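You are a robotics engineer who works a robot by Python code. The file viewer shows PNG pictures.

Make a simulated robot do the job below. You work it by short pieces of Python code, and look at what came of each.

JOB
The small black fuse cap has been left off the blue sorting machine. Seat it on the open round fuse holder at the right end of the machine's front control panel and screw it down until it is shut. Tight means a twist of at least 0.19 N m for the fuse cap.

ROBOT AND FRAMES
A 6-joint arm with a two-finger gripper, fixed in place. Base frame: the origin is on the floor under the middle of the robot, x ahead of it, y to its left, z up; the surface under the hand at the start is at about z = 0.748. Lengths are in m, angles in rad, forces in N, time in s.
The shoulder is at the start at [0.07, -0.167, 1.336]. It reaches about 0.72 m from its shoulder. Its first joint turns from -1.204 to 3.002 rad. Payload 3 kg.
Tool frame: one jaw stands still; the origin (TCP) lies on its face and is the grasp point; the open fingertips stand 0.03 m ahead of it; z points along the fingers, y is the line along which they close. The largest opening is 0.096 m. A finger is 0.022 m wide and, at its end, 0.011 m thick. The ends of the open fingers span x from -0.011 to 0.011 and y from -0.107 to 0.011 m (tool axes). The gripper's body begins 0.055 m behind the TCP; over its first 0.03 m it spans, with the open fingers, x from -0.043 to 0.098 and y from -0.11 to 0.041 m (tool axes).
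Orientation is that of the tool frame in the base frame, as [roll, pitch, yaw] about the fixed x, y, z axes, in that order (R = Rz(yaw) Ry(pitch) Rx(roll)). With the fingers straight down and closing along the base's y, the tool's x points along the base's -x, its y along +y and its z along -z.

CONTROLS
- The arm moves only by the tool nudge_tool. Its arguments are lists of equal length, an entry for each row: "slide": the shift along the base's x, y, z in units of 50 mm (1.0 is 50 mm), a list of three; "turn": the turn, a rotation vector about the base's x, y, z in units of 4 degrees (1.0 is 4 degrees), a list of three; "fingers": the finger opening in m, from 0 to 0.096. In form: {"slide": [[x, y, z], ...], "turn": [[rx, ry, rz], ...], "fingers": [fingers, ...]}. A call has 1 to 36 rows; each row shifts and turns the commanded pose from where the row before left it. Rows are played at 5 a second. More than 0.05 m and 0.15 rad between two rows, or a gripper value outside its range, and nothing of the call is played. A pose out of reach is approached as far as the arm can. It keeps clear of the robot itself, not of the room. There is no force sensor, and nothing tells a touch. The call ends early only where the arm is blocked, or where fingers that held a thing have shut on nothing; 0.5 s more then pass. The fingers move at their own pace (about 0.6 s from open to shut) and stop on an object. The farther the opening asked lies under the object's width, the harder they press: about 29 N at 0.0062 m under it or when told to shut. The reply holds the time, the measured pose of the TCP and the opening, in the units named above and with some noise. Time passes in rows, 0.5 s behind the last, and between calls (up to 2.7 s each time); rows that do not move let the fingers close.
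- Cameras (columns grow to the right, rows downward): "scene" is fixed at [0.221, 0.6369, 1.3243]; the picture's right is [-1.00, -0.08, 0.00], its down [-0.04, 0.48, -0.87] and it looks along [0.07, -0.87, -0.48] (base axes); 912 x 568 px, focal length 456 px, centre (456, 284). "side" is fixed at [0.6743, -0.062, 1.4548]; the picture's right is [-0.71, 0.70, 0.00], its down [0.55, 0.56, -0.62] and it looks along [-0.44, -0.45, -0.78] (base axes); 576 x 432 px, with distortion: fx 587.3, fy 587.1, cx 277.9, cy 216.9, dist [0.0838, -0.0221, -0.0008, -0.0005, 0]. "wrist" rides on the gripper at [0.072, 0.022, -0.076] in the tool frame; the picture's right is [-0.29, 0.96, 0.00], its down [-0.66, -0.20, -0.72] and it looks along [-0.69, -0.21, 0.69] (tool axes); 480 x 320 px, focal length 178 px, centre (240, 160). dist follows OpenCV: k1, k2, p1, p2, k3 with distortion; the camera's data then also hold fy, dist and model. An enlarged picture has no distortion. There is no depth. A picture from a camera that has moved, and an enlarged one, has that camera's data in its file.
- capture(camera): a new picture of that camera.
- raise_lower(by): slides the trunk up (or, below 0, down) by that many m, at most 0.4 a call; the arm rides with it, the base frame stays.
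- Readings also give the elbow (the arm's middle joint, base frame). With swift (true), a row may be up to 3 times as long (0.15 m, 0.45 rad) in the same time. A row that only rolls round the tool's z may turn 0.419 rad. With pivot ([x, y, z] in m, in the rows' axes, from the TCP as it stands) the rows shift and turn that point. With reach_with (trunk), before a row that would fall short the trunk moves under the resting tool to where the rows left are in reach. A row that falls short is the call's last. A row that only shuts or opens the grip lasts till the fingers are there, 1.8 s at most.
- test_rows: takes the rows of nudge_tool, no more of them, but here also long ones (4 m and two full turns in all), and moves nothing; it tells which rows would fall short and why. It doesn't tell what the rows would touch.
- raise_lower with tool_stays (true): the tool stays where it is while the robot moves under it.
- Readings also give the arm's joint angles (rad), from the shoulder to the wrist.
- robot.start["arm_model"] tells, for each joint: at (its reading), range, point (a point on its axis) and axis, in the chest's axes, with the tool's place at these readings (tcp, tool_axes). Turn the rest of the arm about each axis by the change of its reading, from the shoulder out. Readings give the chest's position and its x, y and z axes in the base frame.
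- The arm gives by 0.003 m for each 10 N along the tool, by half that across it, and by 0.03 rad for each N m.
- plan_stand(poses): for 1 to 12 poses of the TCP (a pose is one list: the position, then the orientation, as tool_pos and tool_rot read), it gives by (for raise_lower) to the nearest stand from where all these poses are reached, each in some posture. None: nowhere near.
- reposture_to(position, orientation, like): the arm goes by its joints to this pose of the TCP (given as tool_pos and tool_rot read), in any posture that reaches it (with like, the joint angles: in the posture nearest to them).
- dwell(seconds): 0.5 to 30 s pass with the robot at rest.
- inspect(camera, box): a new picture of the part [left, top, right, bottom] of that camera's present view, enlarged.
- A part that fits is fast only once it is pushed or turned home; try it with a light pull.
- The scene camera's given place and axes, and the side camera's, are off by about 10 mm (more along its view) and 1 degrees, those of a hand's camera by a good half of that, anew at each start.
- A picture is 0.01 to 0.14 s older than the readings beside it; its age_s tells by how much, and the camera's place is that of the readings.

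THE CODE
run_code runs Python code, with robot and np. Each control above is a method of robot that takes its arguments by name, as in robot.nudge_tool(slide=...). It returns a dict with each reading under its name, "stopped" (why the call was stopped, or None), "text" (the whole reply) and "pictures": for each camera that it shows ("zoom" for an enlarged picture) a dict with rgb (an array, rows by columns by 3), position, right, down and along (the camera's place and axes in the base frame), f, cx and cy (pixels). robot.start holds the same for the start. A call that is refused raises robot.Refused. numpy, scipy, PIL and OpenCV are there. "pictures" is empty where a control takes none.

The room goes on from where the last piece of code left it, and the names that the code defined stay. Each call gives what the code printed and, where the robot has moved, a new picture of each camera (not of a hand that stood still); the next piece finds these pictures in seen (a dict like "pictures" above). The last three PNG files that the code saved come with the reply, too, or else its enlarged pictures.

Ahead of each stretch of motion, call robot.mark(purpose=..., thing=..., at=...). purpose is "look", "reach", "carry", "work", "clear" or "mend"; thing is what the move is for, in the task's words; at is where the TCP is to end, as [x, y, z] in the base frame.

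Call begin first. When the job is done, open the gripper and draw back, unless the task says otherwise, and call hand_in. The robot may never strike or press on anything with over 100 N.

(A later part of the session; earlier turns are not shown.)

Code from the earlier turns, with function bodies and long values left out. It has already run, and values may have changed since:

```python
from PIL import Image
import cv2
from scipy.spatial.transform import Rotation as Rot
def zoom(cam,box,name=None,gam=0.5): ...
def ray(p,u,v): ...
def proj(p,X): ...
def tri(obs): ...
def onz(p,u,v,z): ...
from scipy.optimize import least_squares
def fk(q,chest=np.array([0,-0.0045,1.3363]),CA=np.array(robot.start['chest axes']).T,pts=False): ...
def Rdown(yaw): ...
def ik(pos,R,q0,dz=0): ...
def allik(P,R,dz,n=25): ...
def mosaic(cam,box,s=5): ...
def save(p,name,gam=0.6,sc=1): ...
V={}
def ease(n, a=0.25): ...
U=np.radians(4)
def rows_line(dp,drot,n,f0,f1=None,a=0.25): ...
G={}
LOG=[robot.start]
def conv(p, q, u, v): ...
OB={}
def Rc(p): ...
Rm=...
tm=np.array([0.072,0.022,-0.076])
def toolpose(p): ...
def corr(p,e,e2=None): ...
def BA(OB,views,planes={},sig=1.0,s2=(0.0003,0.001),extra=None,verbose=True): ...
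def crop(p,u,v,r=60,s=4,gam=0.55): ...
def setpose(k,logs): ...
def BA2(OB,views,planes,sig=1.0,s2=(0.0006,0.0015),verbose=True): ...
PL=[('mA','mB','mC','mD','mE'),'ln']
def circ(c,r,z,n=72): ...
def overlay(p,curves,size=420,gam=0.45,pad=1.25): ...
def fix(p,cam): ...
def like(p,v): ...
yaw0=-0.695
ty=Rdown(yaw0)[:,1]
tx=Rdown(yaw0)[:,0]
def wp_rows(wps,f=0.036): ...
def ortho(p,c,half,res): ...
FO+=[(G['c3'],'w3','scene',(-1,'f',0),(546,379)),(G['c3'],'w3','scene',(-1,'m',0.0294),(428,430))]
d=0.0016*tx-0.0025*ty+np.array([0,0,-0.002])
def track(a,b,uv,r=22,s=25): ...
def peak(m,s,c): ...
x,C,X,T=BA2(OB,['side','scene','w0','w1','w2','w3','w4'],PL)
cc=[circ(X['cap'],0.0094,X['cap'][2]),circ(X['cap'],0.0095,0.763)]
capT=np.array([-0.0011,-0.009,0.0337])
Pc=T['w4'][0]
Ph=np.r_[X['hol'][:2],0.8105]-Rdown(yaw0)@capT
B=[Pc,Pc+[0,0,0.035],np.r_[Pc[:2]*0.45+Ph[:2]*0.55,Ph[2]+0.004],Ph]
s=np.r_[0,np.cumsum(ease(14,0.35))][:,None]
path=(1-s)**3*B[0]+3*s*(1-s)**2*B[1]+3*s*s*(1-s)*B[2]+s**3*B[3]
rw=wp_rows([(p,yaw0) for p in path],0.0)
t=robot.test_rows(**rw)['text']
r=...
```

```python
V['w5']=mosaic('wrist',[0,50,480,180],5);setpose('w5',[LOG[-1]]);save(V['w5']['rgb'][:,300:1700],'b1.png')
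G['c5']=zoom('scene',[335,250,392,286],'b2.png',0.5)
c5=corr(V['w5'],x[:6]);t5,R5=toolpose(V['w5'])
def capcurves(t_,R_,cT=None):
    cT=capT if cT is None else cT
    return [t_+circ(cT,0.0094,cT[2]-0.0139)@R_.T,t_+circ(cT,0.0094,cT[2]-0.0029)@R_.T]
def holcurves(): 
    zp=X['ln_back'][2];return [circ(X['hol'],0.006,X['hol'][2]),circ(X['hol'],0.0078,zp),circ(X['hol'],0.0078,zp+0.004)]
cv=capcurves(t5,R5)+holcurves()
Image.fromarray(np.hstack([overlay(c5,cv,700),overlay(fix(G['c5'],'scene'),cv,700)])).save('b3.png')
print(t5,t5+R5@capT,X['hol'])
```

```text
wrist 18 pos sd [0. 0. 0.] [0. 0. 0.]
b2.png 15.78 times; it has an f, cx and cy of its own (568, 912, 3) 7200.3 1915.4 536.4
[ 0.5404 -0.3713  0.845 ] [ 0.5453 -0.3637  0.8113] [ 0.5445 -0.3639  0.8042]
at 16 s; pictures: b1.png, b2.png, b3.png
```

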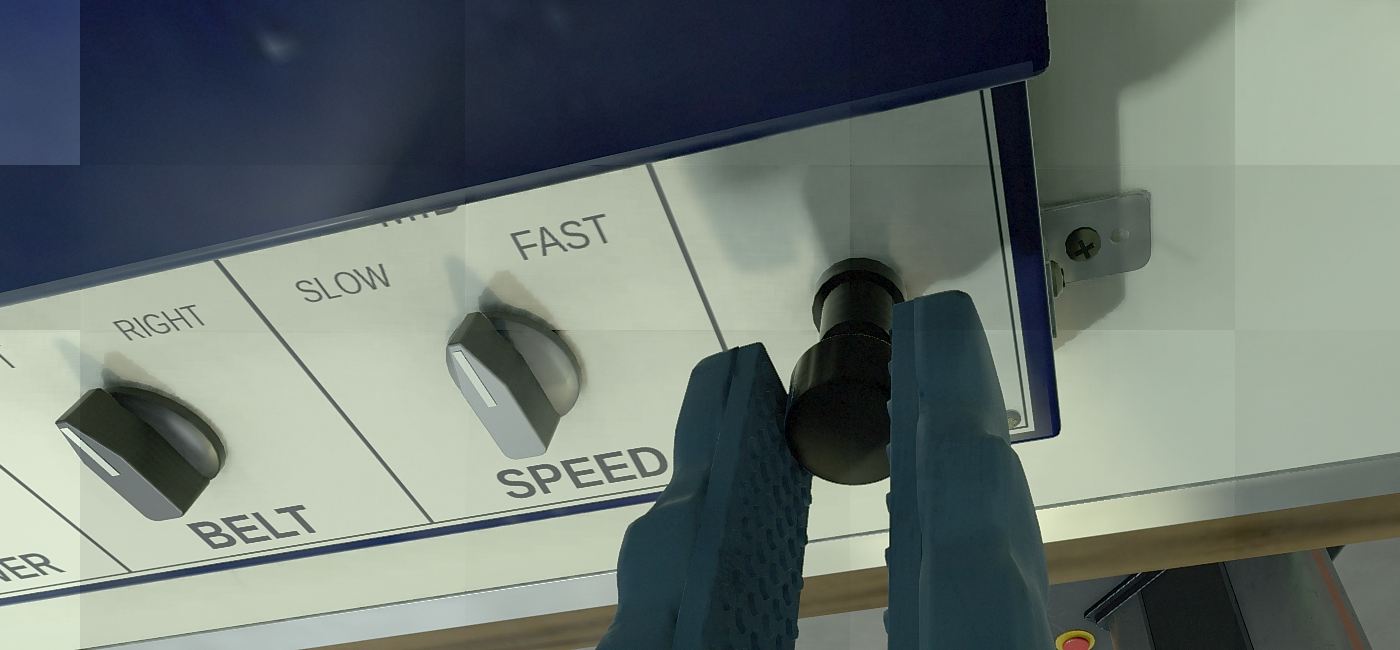

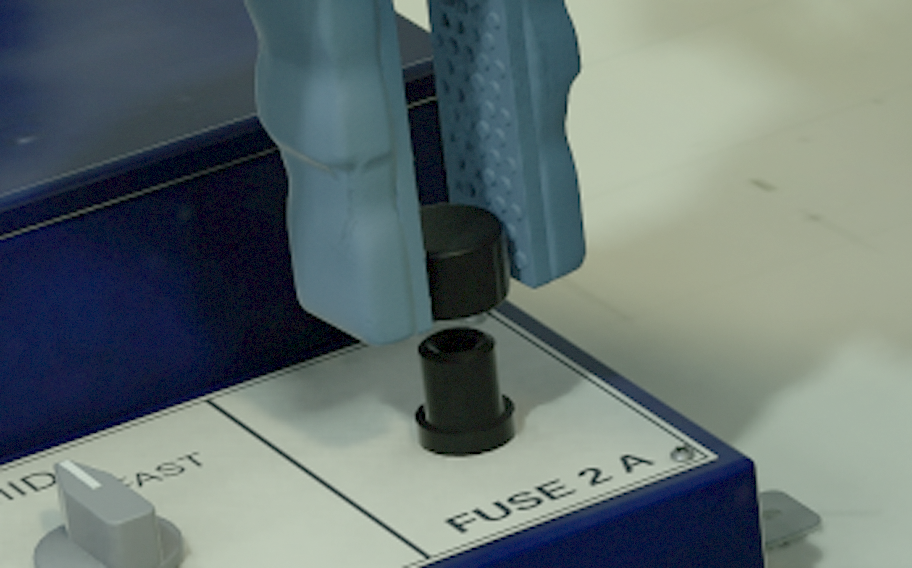

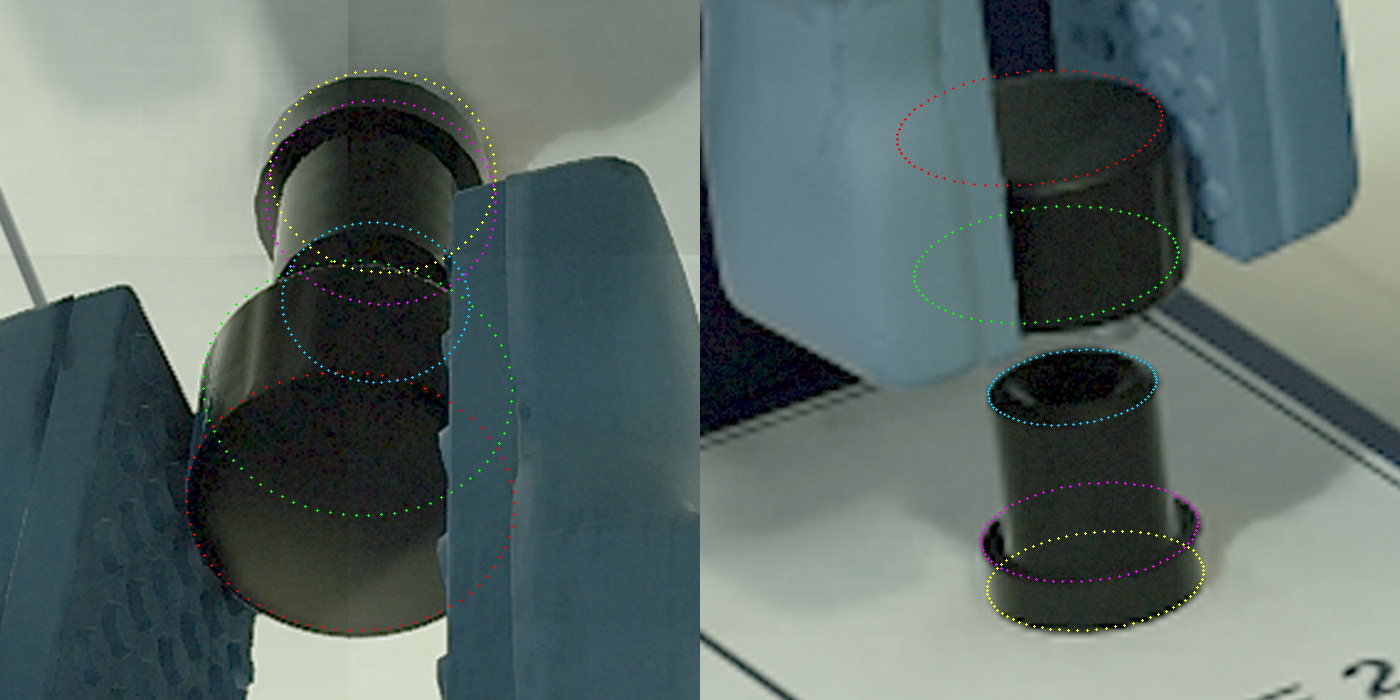

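```python
zp=X['ln_back'][2]
def omatch(pa,pb,c,half=0.005,res=0.0001,s=25):
    a,oka=ortho(pa,c,half,res);b,okb=ortho(pb,c,half+s*res,res)
    if not(oka and okb): return None,0
    hp=lambda im:cv2.GaussianBlur(im,(0,0),2)-cv2.GaussianBlur(im,(0,0),12)
    m=cv2.matchTemplate(hp(b),hp(a),cv2.TM_CCOEFF_NORMED);d,sc=peak(m,s,[0,0])
    if d is None: return None,0
    return proj(pb,c+np.r_[d*res,0])-0.5,sc
C['w5']=c5
pts_w1=[(418,436),(455,428),(300,466),(335,458),(200,492),(232,485),(470,597),(505,590),(543,582),(640,558),(672,553),(705,547),(732,543),(283,636),(330,627),(625,584),(423,627),(238,666),(115,672),(170,664),(775,557)]
for i,uv in enumerate(pts_w1):
    c=onz(C['w1'],uv[0]+.5,uv[1]+.5,zp);o={'w1':uv}
    for v in('side','scene','w0','w2','w3','w4','w5'):
        u,sc=omatch(C['w1'],C[v],c)
        if sc>0.85:o[v]=tuple(u)
    if len(o)>2: OB['lnp%d'%i]=o
    print(i,list(o),end=' ')
FO+=[(G['c5'],'w5','scene',(-1,'f',0),(534,289)),(G['c5'],'w5','scene',(-1,'m',0.0179),(432,330))]
x,C,X,T=BA2(OB,['side','scene','w0','w1','w2','w3','w4','w5'],PL)
t5,R5=T['w5']
cv=capcurves(t5,R5)+holcurves()
Image.fromarray(np.hstack([overlay(C['w5'],cv,700),overlay(fix(G['c5'],'scene'),cv,700)])).save('b3.png')
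print(t5,t5+R5@capT,X['hol'],X['ln_back'][2],X['mA'][2],'cap in tool',T['w4'][1].T@(X['cap']-T['w4'][0]))
```

```text
0 ['w1', 'side', 'w0', 'w5'] 1 ['w1', 'side', 'w0', 'w5'] 2 ['w1', 'scene', 'w0', 'w5'] 3 ['w1', 'scene', 'w5'] 4 ['w1', 'w0', 'w5'] 5 ['w1', 'scene', 'w0', 'w5'] 6 ['w1', 'scene', 'w0', 'w2', 'w5'] 7 ['w1', 'side', 'scene', 'w0', 'w2', 'w5'] 8 ['w1', 'side', 'scene', 'w0', 'w2', 'w5'] 9 ['w1', 'side', 'scene', 'w0', 'w2', 'w3', 'w4'] 10 ['w1', 'side', 'scene', 'w0', 'w2', 'w3', 'w4'] 11 ['w1', 'side', 'scene', 'w0', 'w2', 'w3', 'w4'] 12 ['w1', 'side', 'w0', 'w2', 'w3', 'w4'] 13 ['w1', 'scene', 'w0', 'w5'] 14 ['w1', 'scene', 'w0', 'w5'] 15 ['w1'] 16 ['w1', 'w2', 'w5'] 17 ['w1', 'w5'] 18 ['w1', 'scene', 'w0', 'w5'] 19 ['w1', 'w0', 'w5'] 20 ['w1'] [[-0.001   0.0022 -0.0026  0.002  -0.0026  0.0003]
 [-0.0027 -0.0017 -0.0145  0.0047 -0.0008 -0.0016]
 [-0.005  -0.0005 -0.0074  0.0069 -0.0057  0.0086]
 [ 0.0008  0.0002  0.0001 -0.0009 -0.0003  0.0003]
 [-0.0006 -0.0005  0.0004 -0.0005  0.0008 -0.002 ]
 [ 0.0001 -0.0001  0.     -0.0002 -0.0006 -0.0002]
 [-0.      0.0008  0.0001 -0.      0.0006  0.0011]
 [ 0.0002 -0.0002  0.      0.0004 -0.0005  0.0013]
 [-0.0004 -0.0002 -0.0009  0.0003 -0.0004 -0.0002]] [-0.0003  0.0006  0.0001]
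sd [0.0002 0.0004 0.0004 0.0015 0.0015 0.0014] [0.0003 0.0003 0.0006 0.0004 0.0004 0.0005]
side 21 0.38; scene 28 0.63; w0 32 0.48; w1 28 0.46; w2 17 0.43; w3 11 0.3; w4 8 0.21; w5 14 0.1; 
finger [[-1.9, -1.6], [0.2, 0.1], [-0.2, 1.9], [-0.5, -0.0], [-0.2, -1.9], [-1.4, 0.9], [0.6, 1.0], [0.3, -1.8], [-0.0, -1.2], [-0.1, 1.1], [0.2, 0.9], [0.5, 0.2], [-0.3, 0.2], [-0.4, 1.2], [-0.2, -0.3], [2.5, -1.1], [0.1, -0.4], [-0.0, -0.6]]
w0 [ 0.3012 -0.4213  0.9514] [ 3.1396  0.0008 -3.1413]
w1 [ 0.4285 -0.4885  0.9517] [-3.1398  0.0028 -0.7042]
w2 [ 0.4277 -0.488   0.8282] [-3.1391  0.0025 -0.6949]
w3 [ 0.4297 -0.4892  0.7954] [ 3.1401  0.0041 -0.6951]
w4 [ 0.433  -0.4893  0.794 ] [-3.1401 -0.0015 -0.6956]
w5 [ 0.54   -0.3714  0.8441] [-3.1415 -0.     -0.6969]
[ 0.54   -0.3714  0.8441] [ 0.5449 -0.3638  0.8104] [ 0.5447 -0.3638  0.8043] 0.7883825647774961 0.7604195992525243 cap in tool [-0.0011 -0.01    0.0198]
at 16 s; pictures: b3.png
```

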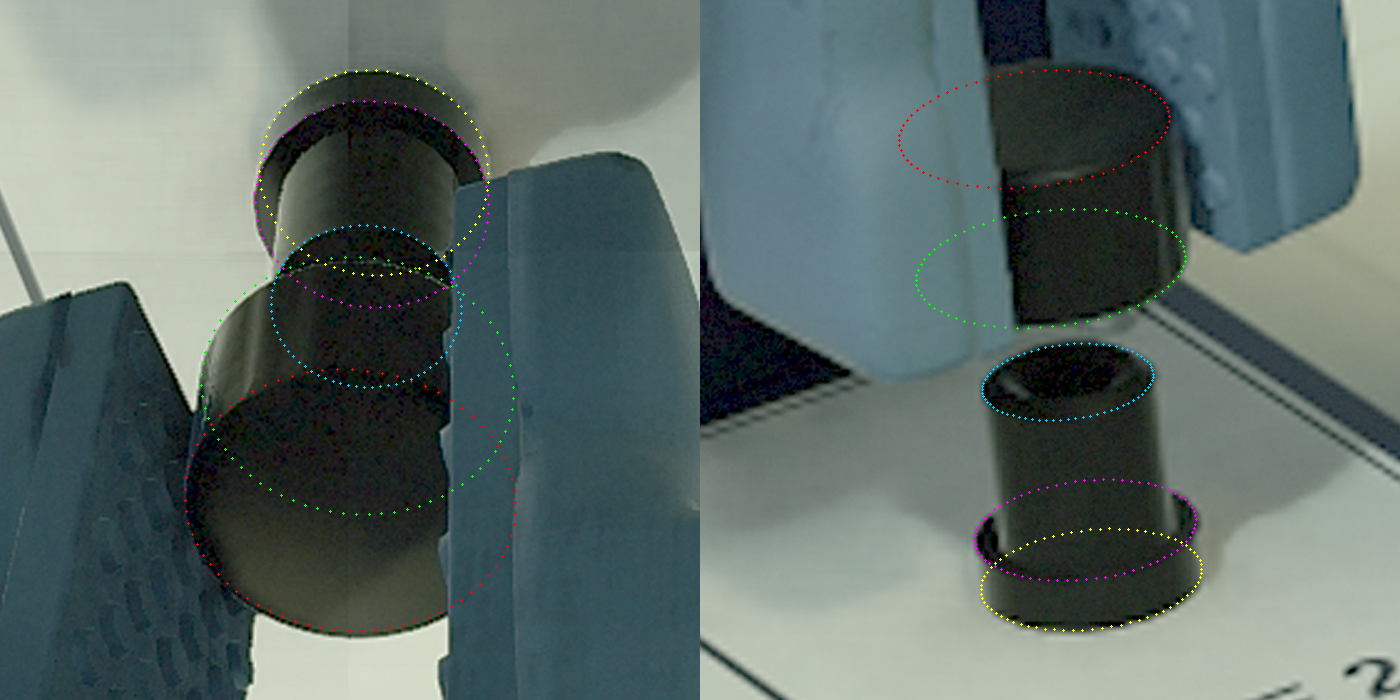

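```python
mount=x[:6].copy()
def camat(p,t_,R_):
    M=R_@Rm;q=dict(p);q.update(position=t_+R_@tm,right=M[:,0],down=M[:,1],along=M[:,2]);return corr(q,mount)
def measure(name,log,box=[0,50,480,180],refs=('w5','w1'),thr=0.85,pts=None):
    p=mosaic('wrist',box,5);V[name]=p;setpose(name,[log]);t0,R0=toolpose(p)
    p['g']=np.log(p['rgb'].astype(np.float32).mean(2)+8)
    t_,R_=t0,R0
    P=pts if pts is not None else [X[k] for k in X if k.startswith('lnp')]
    for it in range(2):
        c=camat(p,t_,R_);Xs=[];us=[]
        for Xk in P:
            best=max((omatch(C[v],c,Xk) for v in refs),key=lambda a:a[1])
            if best[1]>thr: Xs.append(Xk);us.append(best[0])
        Xs=np.array(Xs);us=np.array(us)
        def f(e): return np.r_[(proj(camat(p,t0+e[:3],Rot.from_rotvec(e[3:]).as_matrix()@R0),Xs)-0.5-us).ravel()/0.5,e[:3]/0.0007,e[3:]/0.002]
        s=least_squares(f,np.zeros(6),x_scale=0.001,loss='cauchy',f_scale=2);e=s.x
        t_,R_=t0+e[:3],Rot.from_rotvec(e[3:]).as_matrix()@R0
    C[name]=camat(p,t_,R_);T[name]=(t_,R_)
    print(name,'n',len(Xs),'med res',round(np.median(np.abs(s.fun[:-6]))*0.5,2),'tcp',t_,'rpy',Rot.from_matrix(R_).as_euler('xyz'),'cap-hol',(t_+R_@capT-X['hol'])*1000)
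    return t_,R_
def show(name,fn='b3.png'):
    g=zoom('scene',[335,250,392,286]);G['c'+name]=g
    cv=capcurves(*T[name])+holcurves()
    Image.fromarray(np.hstack([overlay(C[name],cv,700),overlay(fix(g,'scene'),cv,700)])).save(fn)
zc=0.8441
r=robot.nudge_tool(**rows_line([-0.0002,0,-0.011],[0,0,0],5,0.0,a=0.3));LOG.append(r);print(r['text']);zc-=0.011
```

```text
time: 17.6
tool_pos: [0.5398, -0.3712, 0.8313]
tool_rot: [-3.141, 0.0, -0.697]
gripper_width: 0.0179
joint angles: [1.037, 0.318, 0.0, 0.756, 0.164, -1.808, -2.683]
elbow: [0.2955, -0.2475, 0.9868]
joints allow a turn about the tool's z of: [5.585, -0.175]
trunk travel left (down, up): [-0.668, 0.272]
chest position: [0.0023, -0.0019, 1.0891]
chest axes: [[1.0, 0.0, -0.0018], [0.0, 1.0, 0.0021], [0.0018, -0.0021, 1.0]]
at 18 s; pictures: scene, wrist, side
```

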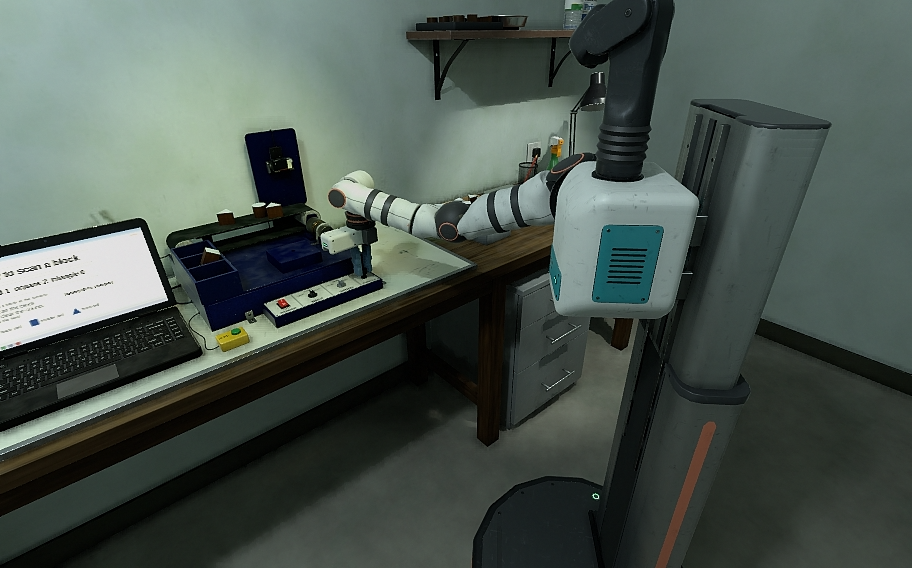

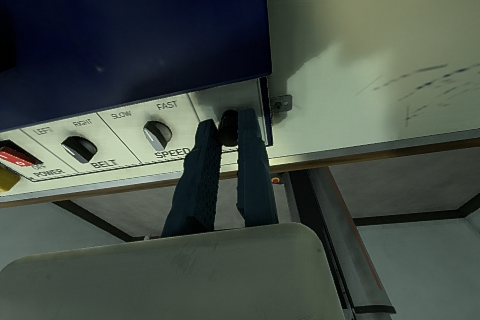

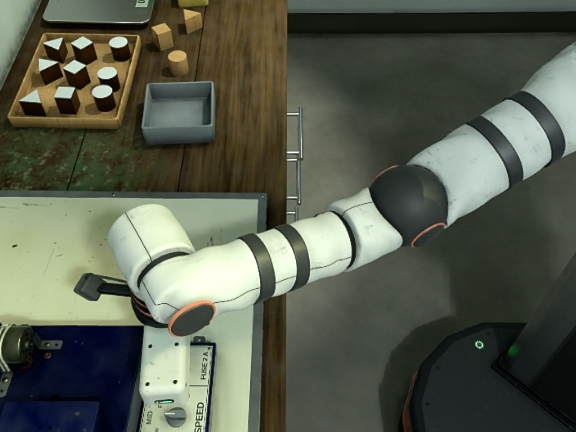

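```python
measure('w6',LOG[-1]);show('w6');print(zc)
```

```text
wrist 18 pos sd [0. 0. 0.] [0. 0. 0.]
w6 n 11 med res 0.03 tcp [ 0.5396 -0.3717  0.8315] rpy [-3.1406 -0.0004 -0.6969] cap-hol [-0.1388 -0.2903 -6.422 ]
None 15.78 times; it has an f, cx and cy of its own (568, 912, 3) 7200.3 1915.4 536.4
0.8331
at 18 s; pictures: b3.png
```

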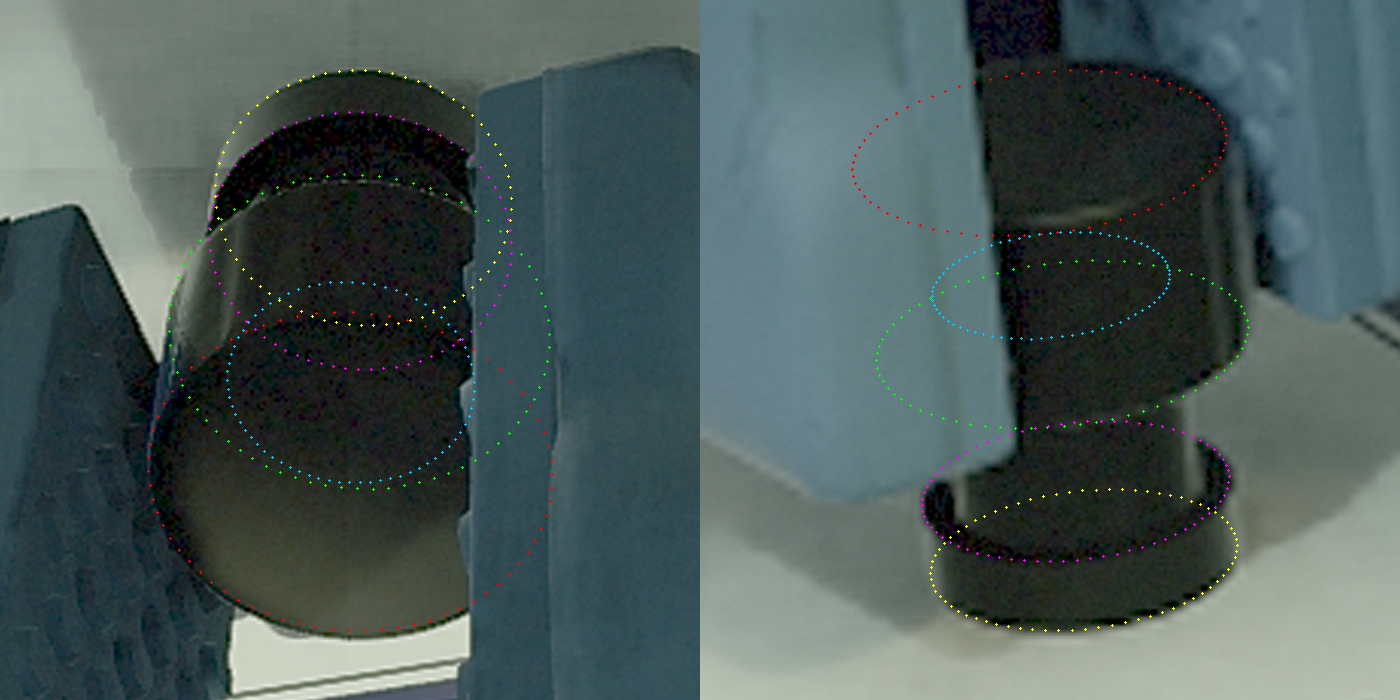

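```python
robot.mark(purpose='carry',thing='fuse cap',at=[0.5397,-0.3715,0.828])
r=robot.nudge_tool(**rows_line([0.0001,0.0002,-0.004],[0,0,0],3,0.0,a=0.3));LOG.append(r);print(r['text']);zc-=0.004
```

```text
time: 18.6
tool_pos: [0.5395, -0.3722, 0.8278]
tool_rot: [3.139, -0.004, -0.696]
gripper_width: 0.0179
joint angles: [1.035, 0.312, 0.0, 0.744, 0.157, -1.796, -2.679]
elbow: [0.2978, -0.2483, 0.9851]
joints allow a turn about the tool's z of: [5.585, -0.175]
trunk travel left (down, up): [-0.668, 0.272]
chest position: [0.0014, -0.0027, 1.0902]
chest axes: [[1.0, -0.0001, -0.0015], [0.0001, 1.0, 0.0026], [0.0015, -0.0026, 1.0]]
at 19 s; pictures: scene, wrist, side
```

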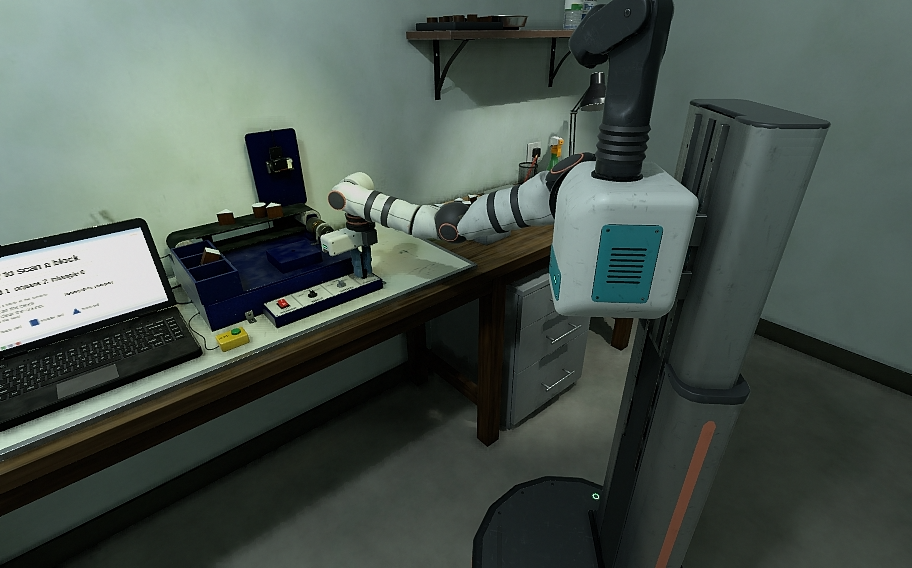

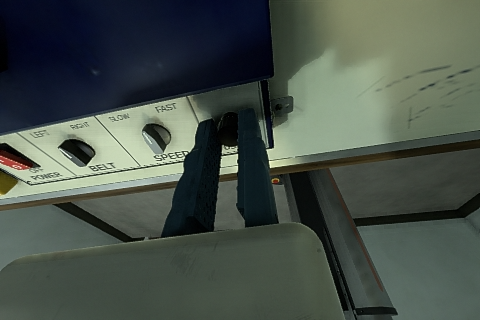

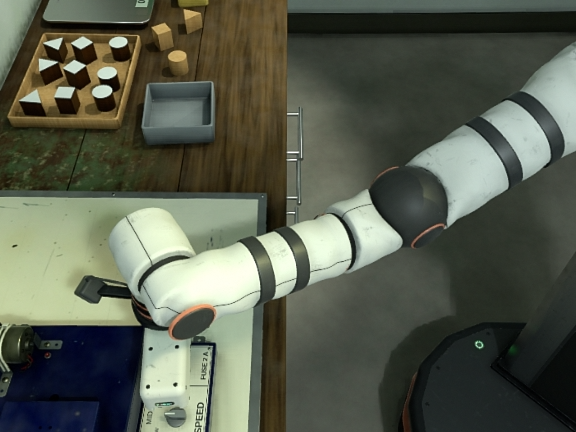

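```python
measure('w7',LOG[-1]);show('w7');print(zc)
```

```text
wrist 18 pos sd [0. 0. 0.] [0. 0. 0.]
w7 n 9 med res 0.06 tcp [ 0.5398 -0.3714  0.8279] rpy [ 3.1393 -0.0015 -0.6985] cap-hol [  0.0233  -0.0234 -10.0539]
None 15.78 times; it has an f, cx and cy of its own (568, 912, 3) 7200.3 1915.4 536.4
0.8291
at 19 s; pictures: b3.png
```

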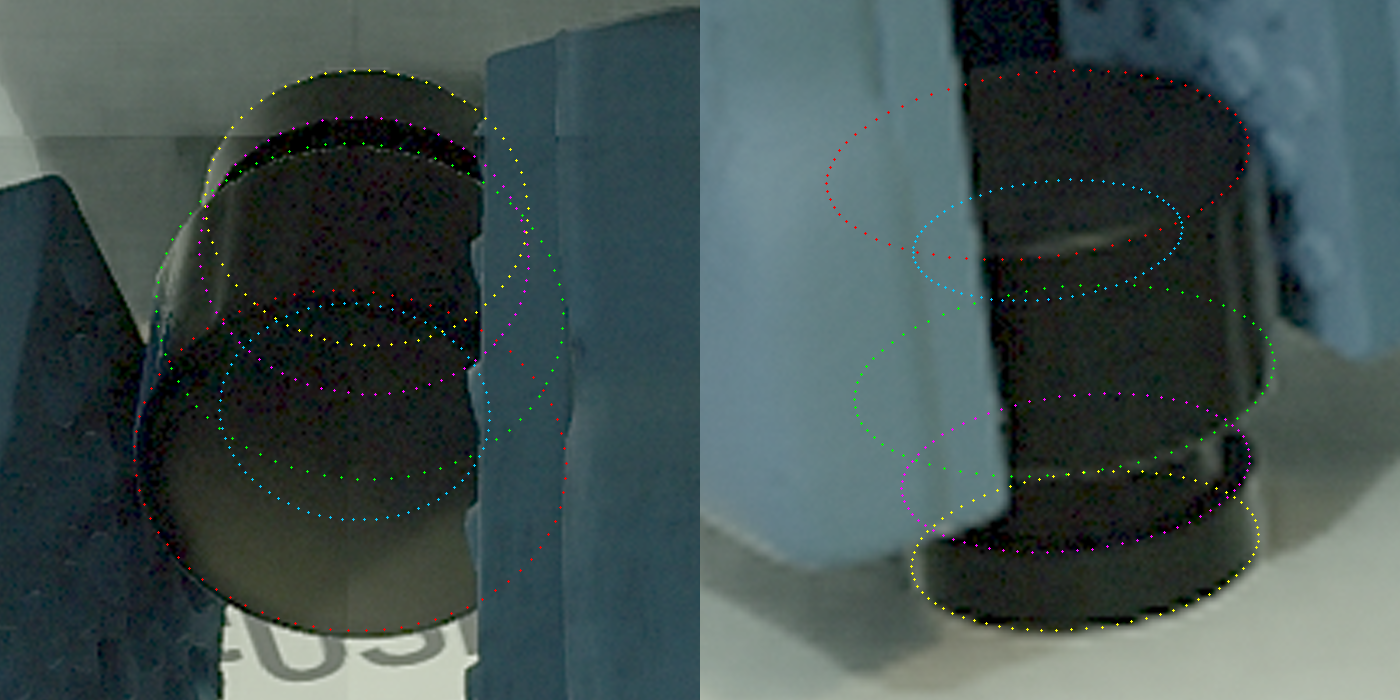

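```python
r=robot.nudge_tool(**rows_line([0,0,-0.002],[0,0,0],2,0.0,a=0.3));LOG.append(r);print(r['text']);zc-=0.002
```

```text
time: 19.0
tool_pos: [0.5395, -0.3722, 0.8278]
tool_rot: [3.141, -0.004, -0.696]
gripper_width: 0.0179
joint angles: [1.04, 0.314, 0.0, 0.733, 0.157, -1.791, -2.683]
elbow: [0.2994, -0.2482, 0.9877]
joints allow a turn about the tool's z of: [5.585, -0.175]
trunk travel left (down, up): [-0.668, 0.272]
chest position: [0.002, -0.0019, 1.0906]
chest axes: [[1.0, 0.0, -0.001], [0.0, 1.0, 0.002], [0.001, -0.002, 1.0]]
at 19 s; pictures: scene, wrist, side
```

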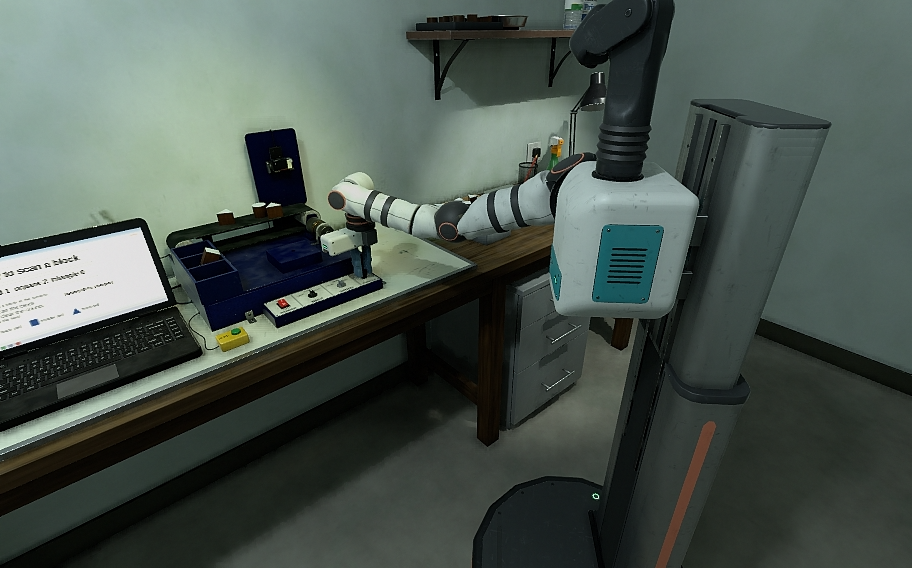

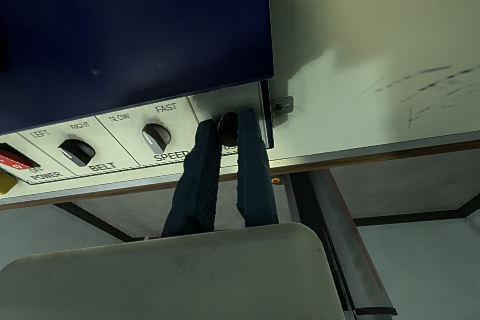

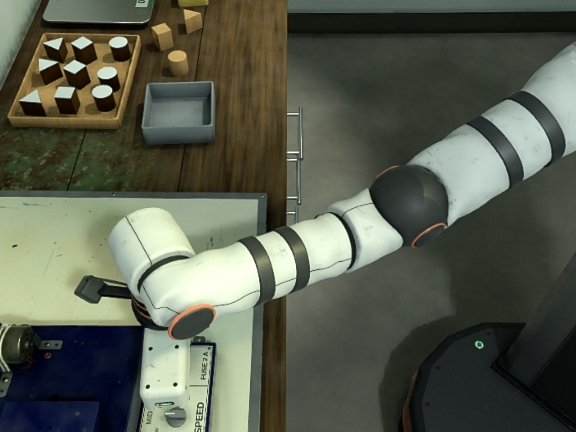

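```python
measure('w8',LOG[-1]);show('w8');print(zc)
```

```text
wrist 18 pos sd [0. 0. 0.] [0. 0. 0.]
w8 n 9 med res 0.07 tcp [ 0.5398 -0.3714  0.8279] rpy [ 3.1408 -0.0013 -0.6981] cap-hol [  0.0206  -0.0167 -10.0657]
None 15.78 times; it has an f, cx and cy of its own (568, 912, 3) 7200.3 1915.4 536.4
0.8271
at 19 s; pictures: b3.png
```

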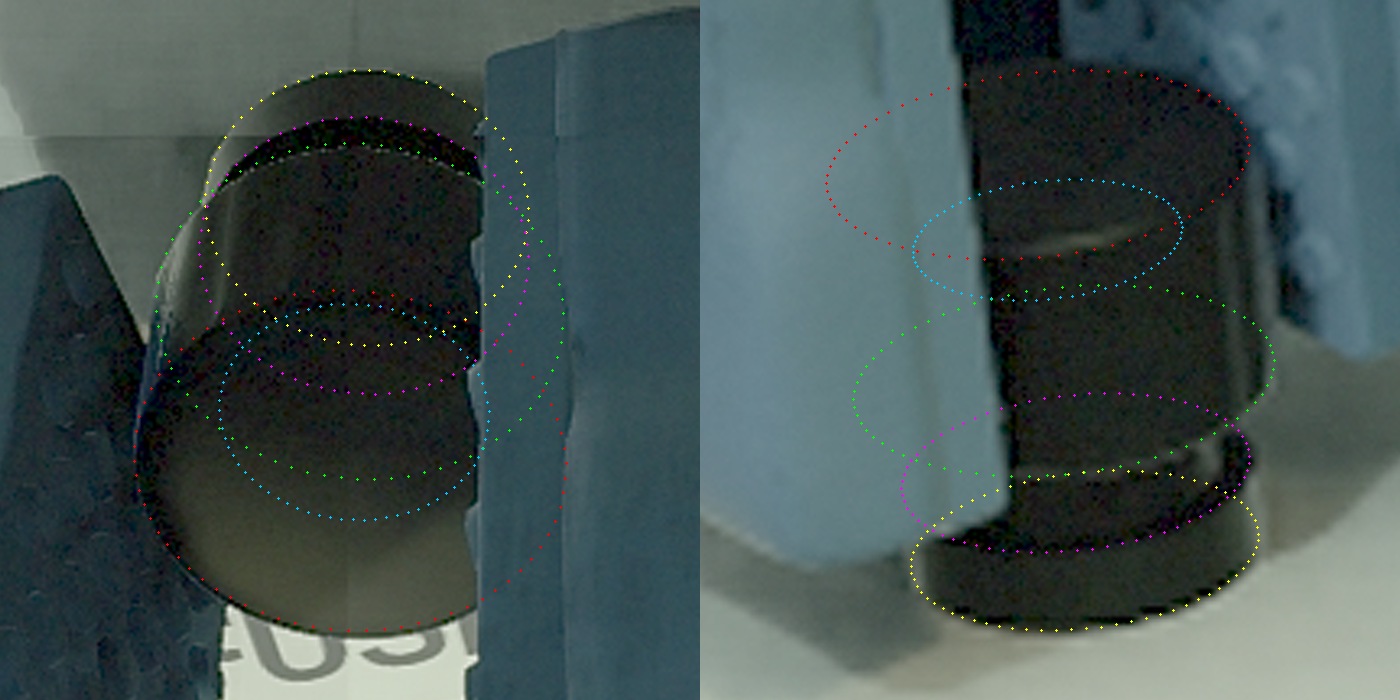

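```python
CP={}
def cappic(name,n=10):
    ps=[robot.inspect(camera='wrist',box=[204,113,254,149])['pictures']['zoom'] for _ in range(n)]
    p=dict(ps[0]);p['rgb']=np.mean([q['rgb'].astype(np.float32) for q in ps],0);CP[name]=p
    return p
def capview(name):
    g=CP[name]['rgb'].mean(2)[:,90:330];g=np.log(g+3);lo,hi=np.percentile(g[60:270,50:200],[0.5,99.5])
    return cv2.resize((np.clip((g-lo)/(hi-lo+0.2),0,1)*255).astype(np.uint8),None,fx=2,fy=2,interpolation=cv2.INTER_CUBIC)
cappic('w8');Image.fromarray(capview('w8')).save('b1.png')
def screw_rows(deg,dz,n,a=0.12):
    return rows_line([0,0,dz],[0,0,-np.radians(deg)],n,0.0,a=a)
yawc=-0.698
piv=Rdown(yawc)@capT
rw=screw_rows(180,-0.0007,25);print(np.abs(rw['turn']).max()*U,piv)
print(robot.test_rows(**rw,pivot=list(map(float,piv)))['text'])
```

```text
0.1427996660722633 [ 0.0049  0.0076 -0.0337]
every row is in reach
at 19 s; pictures: scene, wrist, side, b1.png
```

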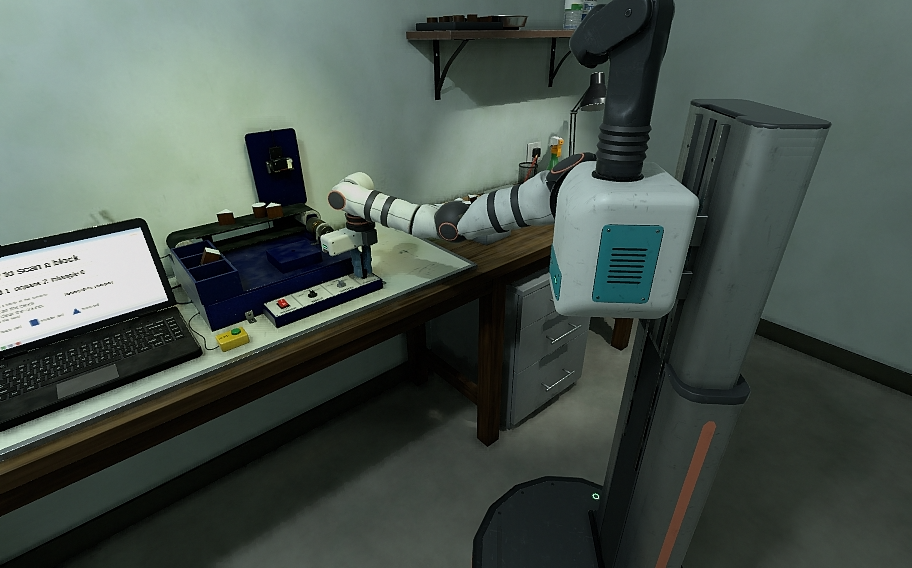

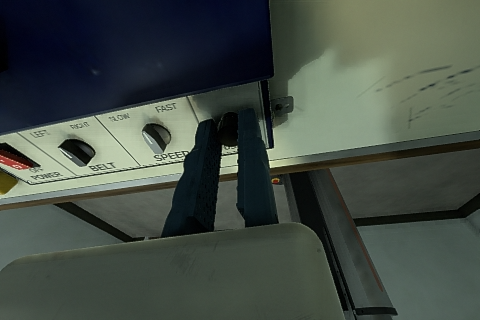

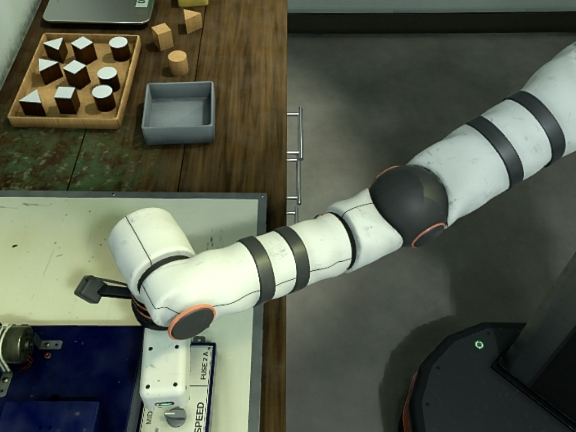

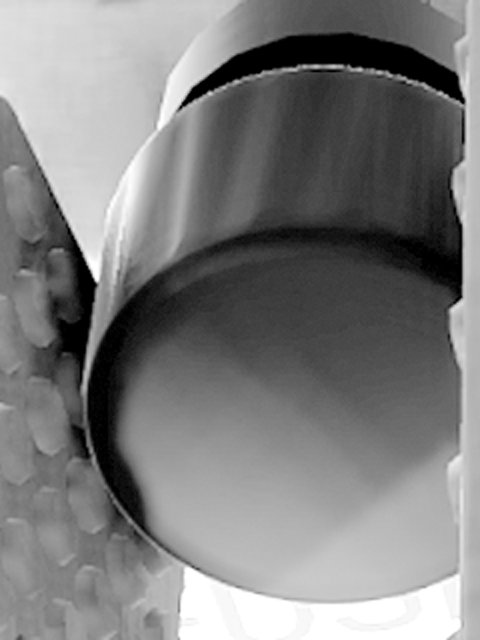

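```python
cappic('w8',40)
def toolcam(p): return camat(p,np.zeros(3),np.eye(3))
def captop(name,dz=0):
    c=toolcam(CP[name]);g=np.arange(-110,111)*0.00009;xx,yy=np.meshgrid(g,g)
    P=np.stack([capT[0]-yy,capT[1]+xx,np.full_like(xx,0.0193+dz)],-1)
    uv=(proj(c,P)-0.5).astype(np.float32);im=cv2.remap(np.log(c['rgb'].mean(2)+3).astype(np.float32),uv[...,0],uv[...,1],cv2.INTER_LINEAR)
    m=((xx**2+yy**2<0.008**2)&(uv[...,0]<310)).astype(np.float32)
    gb=lambda a,s:cv2.GaussianBlur(a*m,(0,0),s)/np.maximum(cv2.GaussianBlur(m,(0,0),s),1e-3)
    return (gb(im,1.0)-gb(im,4))*m,m
def capside(name,dz=0):
    c=toolcam(CP[name]);a,z=np.meshgrid(np.radians(np.arange(-45,55,0.4524)),np.linspace(0.030,0.021,100)+dz)
    P=np.stack([capT[0]+0.0095*np.cos(a),capT[1]+0.0095*np.sin(a),z],-1)
    uv=(proj(c,P)-0.5).astype(np.float32);im=cv2.remap(np.log(c['rgb'].mean(2)+3).astype(np.float32),uv[...,0],uv[...,1],cv2.INTER_LINEAR)
    return (cv2.GaussianBlur(im,(0,0),1)-cv2.GaussianBlur(im,(0,0),4))[:,:221]
def grain(names,fn='b1.png'):
    out=[]
    for n in names:
        h,m=captop(n);s=capside(n)
        k=3*1.48*np.median(np.abs(h[m>0]));k2=3*1.48*np.median(np.abs(s))
        out.append(cv2.resize((np.clip(np.vstack([s/k2,h/k])*0.5+0.5,0,1)*255).astype(np.uint8),None,fx=2,fy=2,interpolation=cv2.INTER_CUBIC))
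    Image.fromarray(np.hstack(out)).save(fn)
grain(['w8'])
```

```text
at 19 s; pictures: b1.png
```

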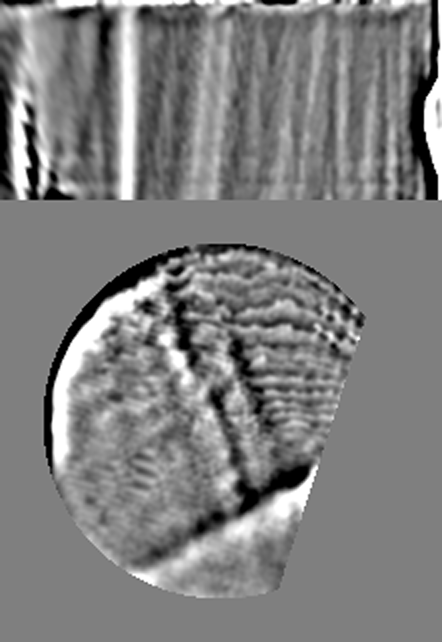

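```python
endp=np.r_[X['hol'][:2],0]-Rdown(yawc-np.pi)@capT;endp[2]=0.827
robot.mark(purpose='work',thing='fuse cap',at=list(map(float,endp)))
r=robot.nudge_tool(**rw,pivot=list(map(float,piv)));LOG.append(r);print(r['text']);zc-=0.0007;yawc-=np.pi
```

```text
time: 24.4
tool_pos: [0.5503, -0.3552, 0.8252]
tool_rot: [3.139, -0.002, 2.448]
gripper_width: 0.0179
joint angles: [1.07, 0.276, 0.0, 0.684, 0.134, -1.765, 0.476]
elbow: [0.3033, -0.2384, 0.9945]
joints allow a turn about the tool's z of: [2.443, -3.491]
trunk travel left (down, up): [-0.668, 0.272]
chest position: [0.0024, -0.002, 1.0906]
chest axes: [[1.0, 0.0001, -0.0013], [-0.0001, 1.0, 0.0021], [0.0013, -0.0021, 1.0]]
at 24 s; pictures: scene, wrist, side
```

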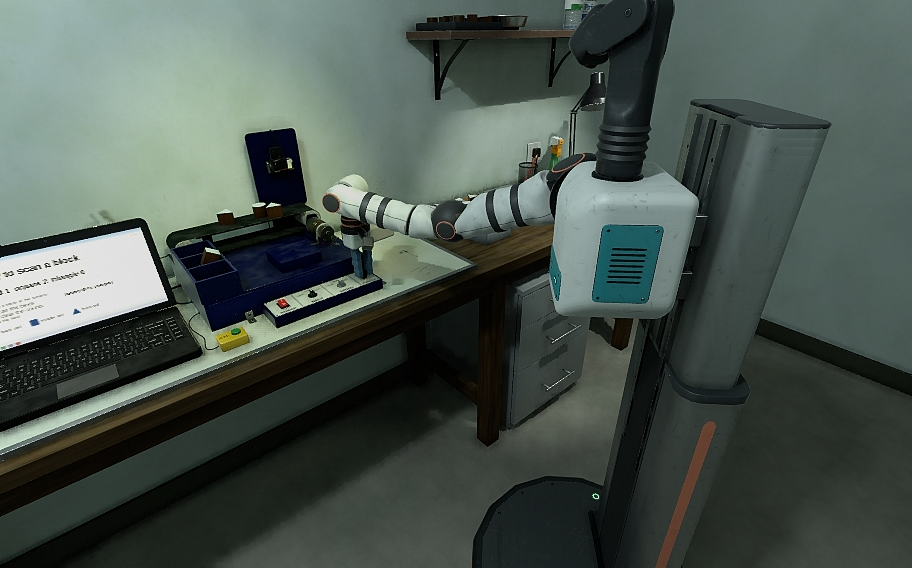

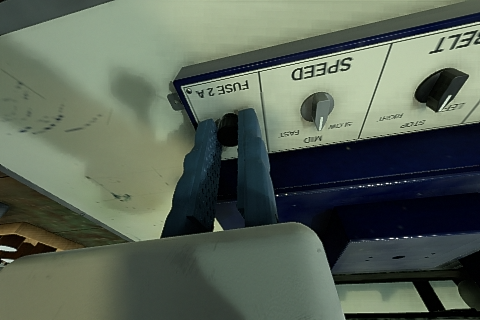

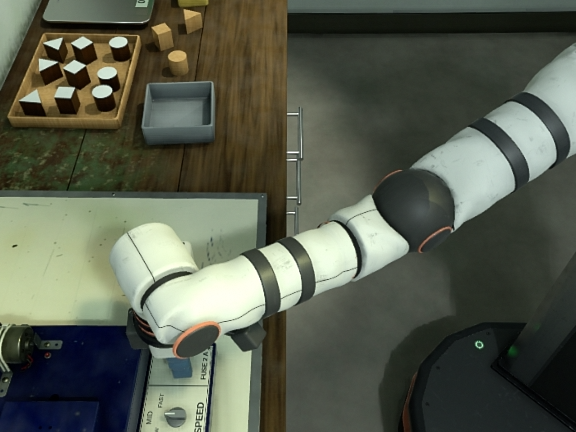

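```python
measure('w9',LOG[-1],box=[100,40,480,190]);show('w9');print(zc,(yawc+np.pi)%(2*np.pi)-np.pi)
cappic('w9',25);grain(['w8','w9']);save(V['w9'],'b2.png',sc=0.7)
```

```text
wrist 15 pos sd [0. 0. 0.] [0. 0. 0.]
w9 n 13 med res 0.07 tcp [ 0.5494 -0.356   0.8265] rpy [ 3.139  -0.0003  2.449 ] cap-hol [ -0.191    0.2467 -11.4874]
None 15.78 times; it has an f, cx and cy of its own (568, 912, 3) 7200.3 1915.4 536.4
0.8263999999999999 2.4435926535897927
at 24 s; pictures: b3.png, b1.png, b2.png
```

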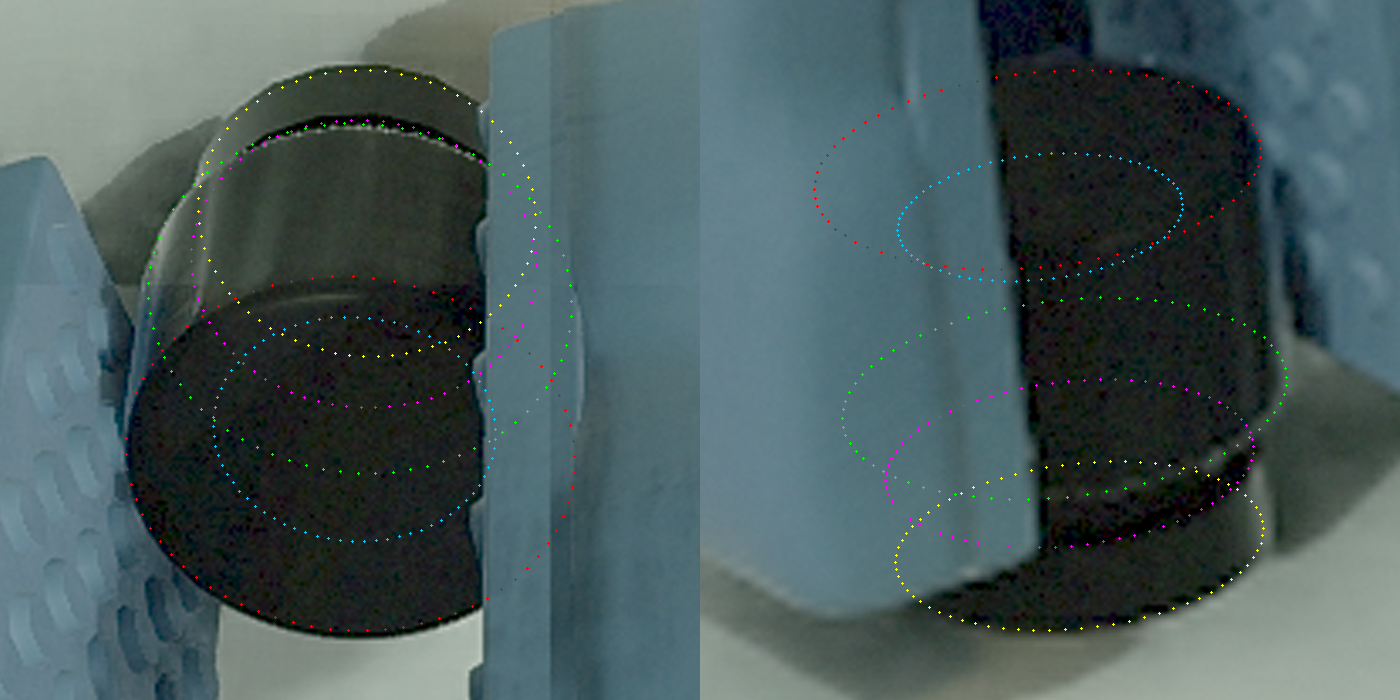

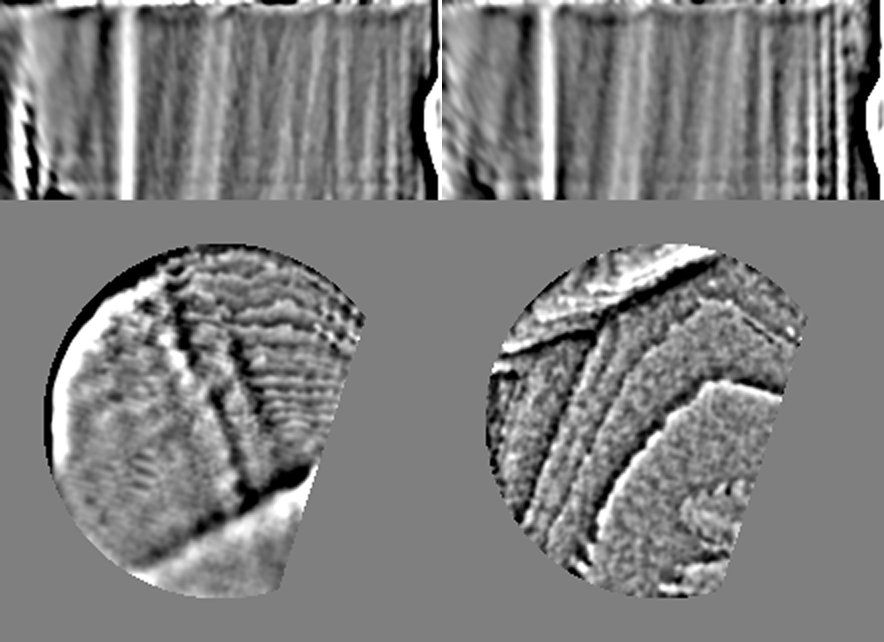

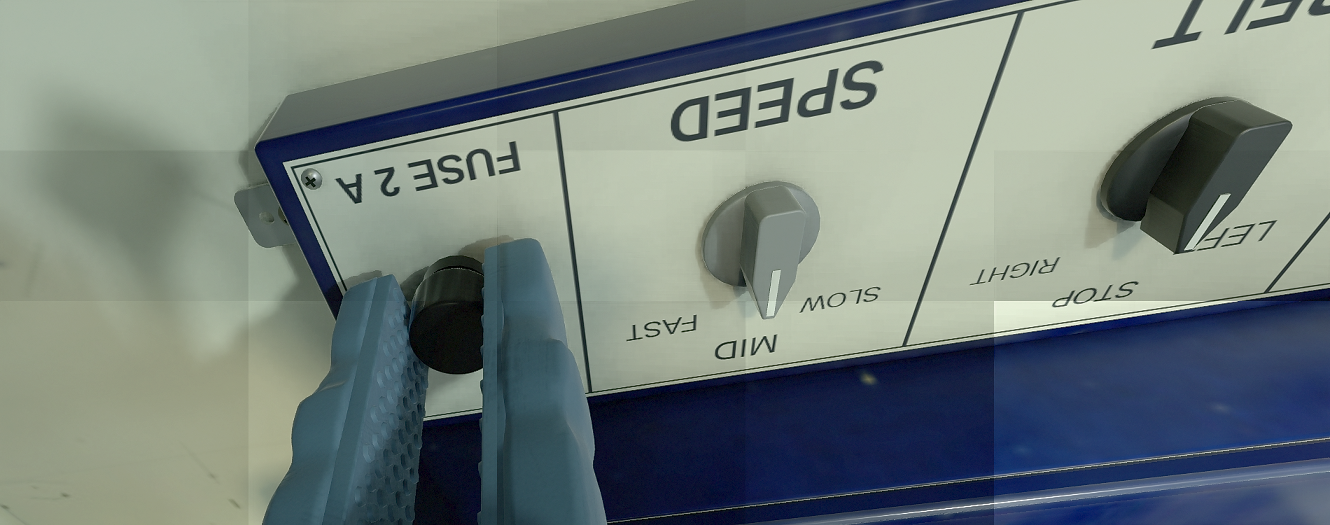

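```python
def screw(deg,dz,n,a=0.2):
    global zc,yawc
    piv=Rdown(yawc)@capT
    endp=np.r_[X['hol'][:2],0]-Rdown(yawc-np.radians(deg))@capT;endp[2]=zc+dz
    robot.mark(purpose='work',thing='fuse cap',at=list(map(float,endp)))
    r=robot.nudge_tool(**screw_rows(deg,dz,n,a),pivot=list(map(float,piv)));LOG.append(r);print(r['text'])
    zc+=dz;yawc-=np.radians(deg)
screw(30,-0.0003,5)
```

```text
time: 25.7
tool_pos: [0.552, -0.3585, 0.8263]
tool_rot: [3.141, 0.0, 1.924]
gripper_width: 0.0179
joint angles: [1.115, 0.274, 0.0, 0.597, 0.119, -1.724, 0.99]
elbow: [0.3094, -0.2379, 1.0033]
joints allow a turn about the tool's z of: [1.92, -3.84]
trunk travel left (down, up): [-0.668, 0.272]
chest position: [0.002, -0.0019, 1.0906]
chest axes: [[1.0, 0.0, -0.001], [0.0, 1.0, 0.002], [0.001, -0.002, 1.0]]
at 26 s; pictures: scene, wrist, side
```

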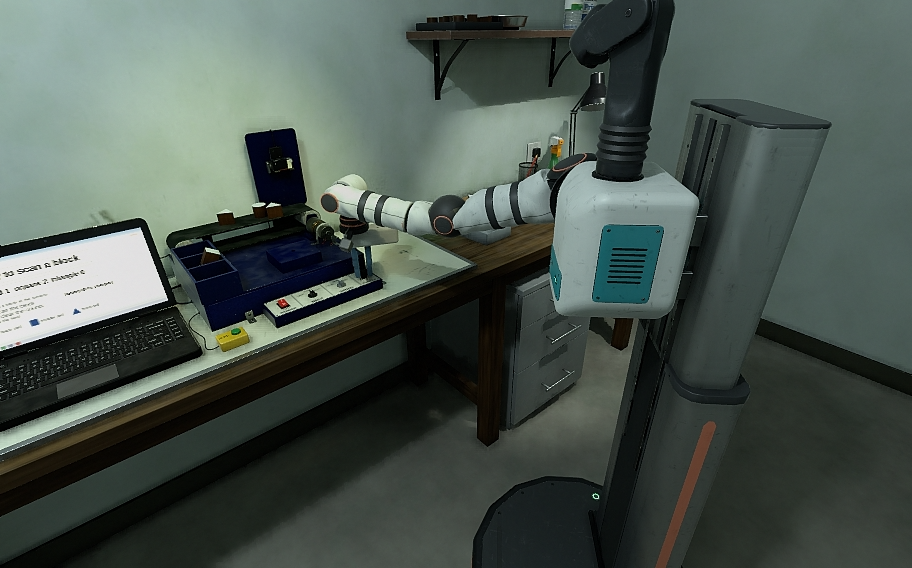

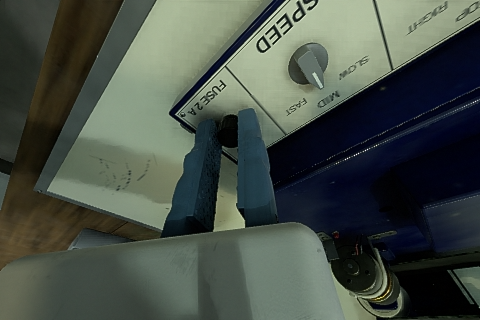

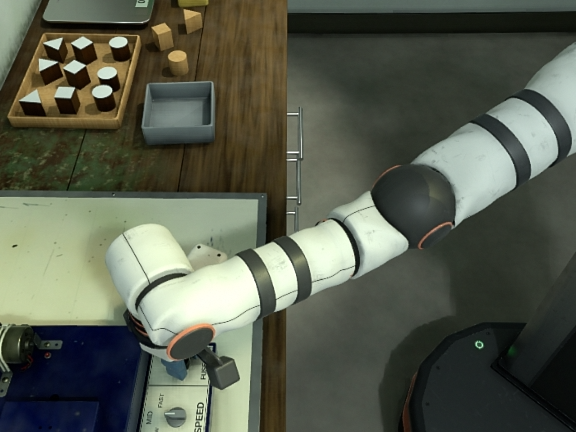

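```python
measure('w10',LOG[-1],box=[100,40,480,220]);show('w10');print(zc,(yawc+np.pi)%(2*np.pi)-np.pi)
cappic('w10',20);grain(['w8','w9','w10'])
```

```text
wrist 20 pos sd [0. 0. 0.] [0. 0. 0.]
w10 n 8 med res 0.04 tcp [ 0.5523 -0.3586  0.8262] rpy [-3.1414 -0.0007  1.9222] cap-hol [ -0.5125   1.1588 -11.8167]
None 15.78 times; it has an f, cx and cy of its own (568, 912, 3) 7200.3 1915.4 536.4
0.8261 1.9199938779914945
at 26 s; pictures: b3.png, b1.png
```

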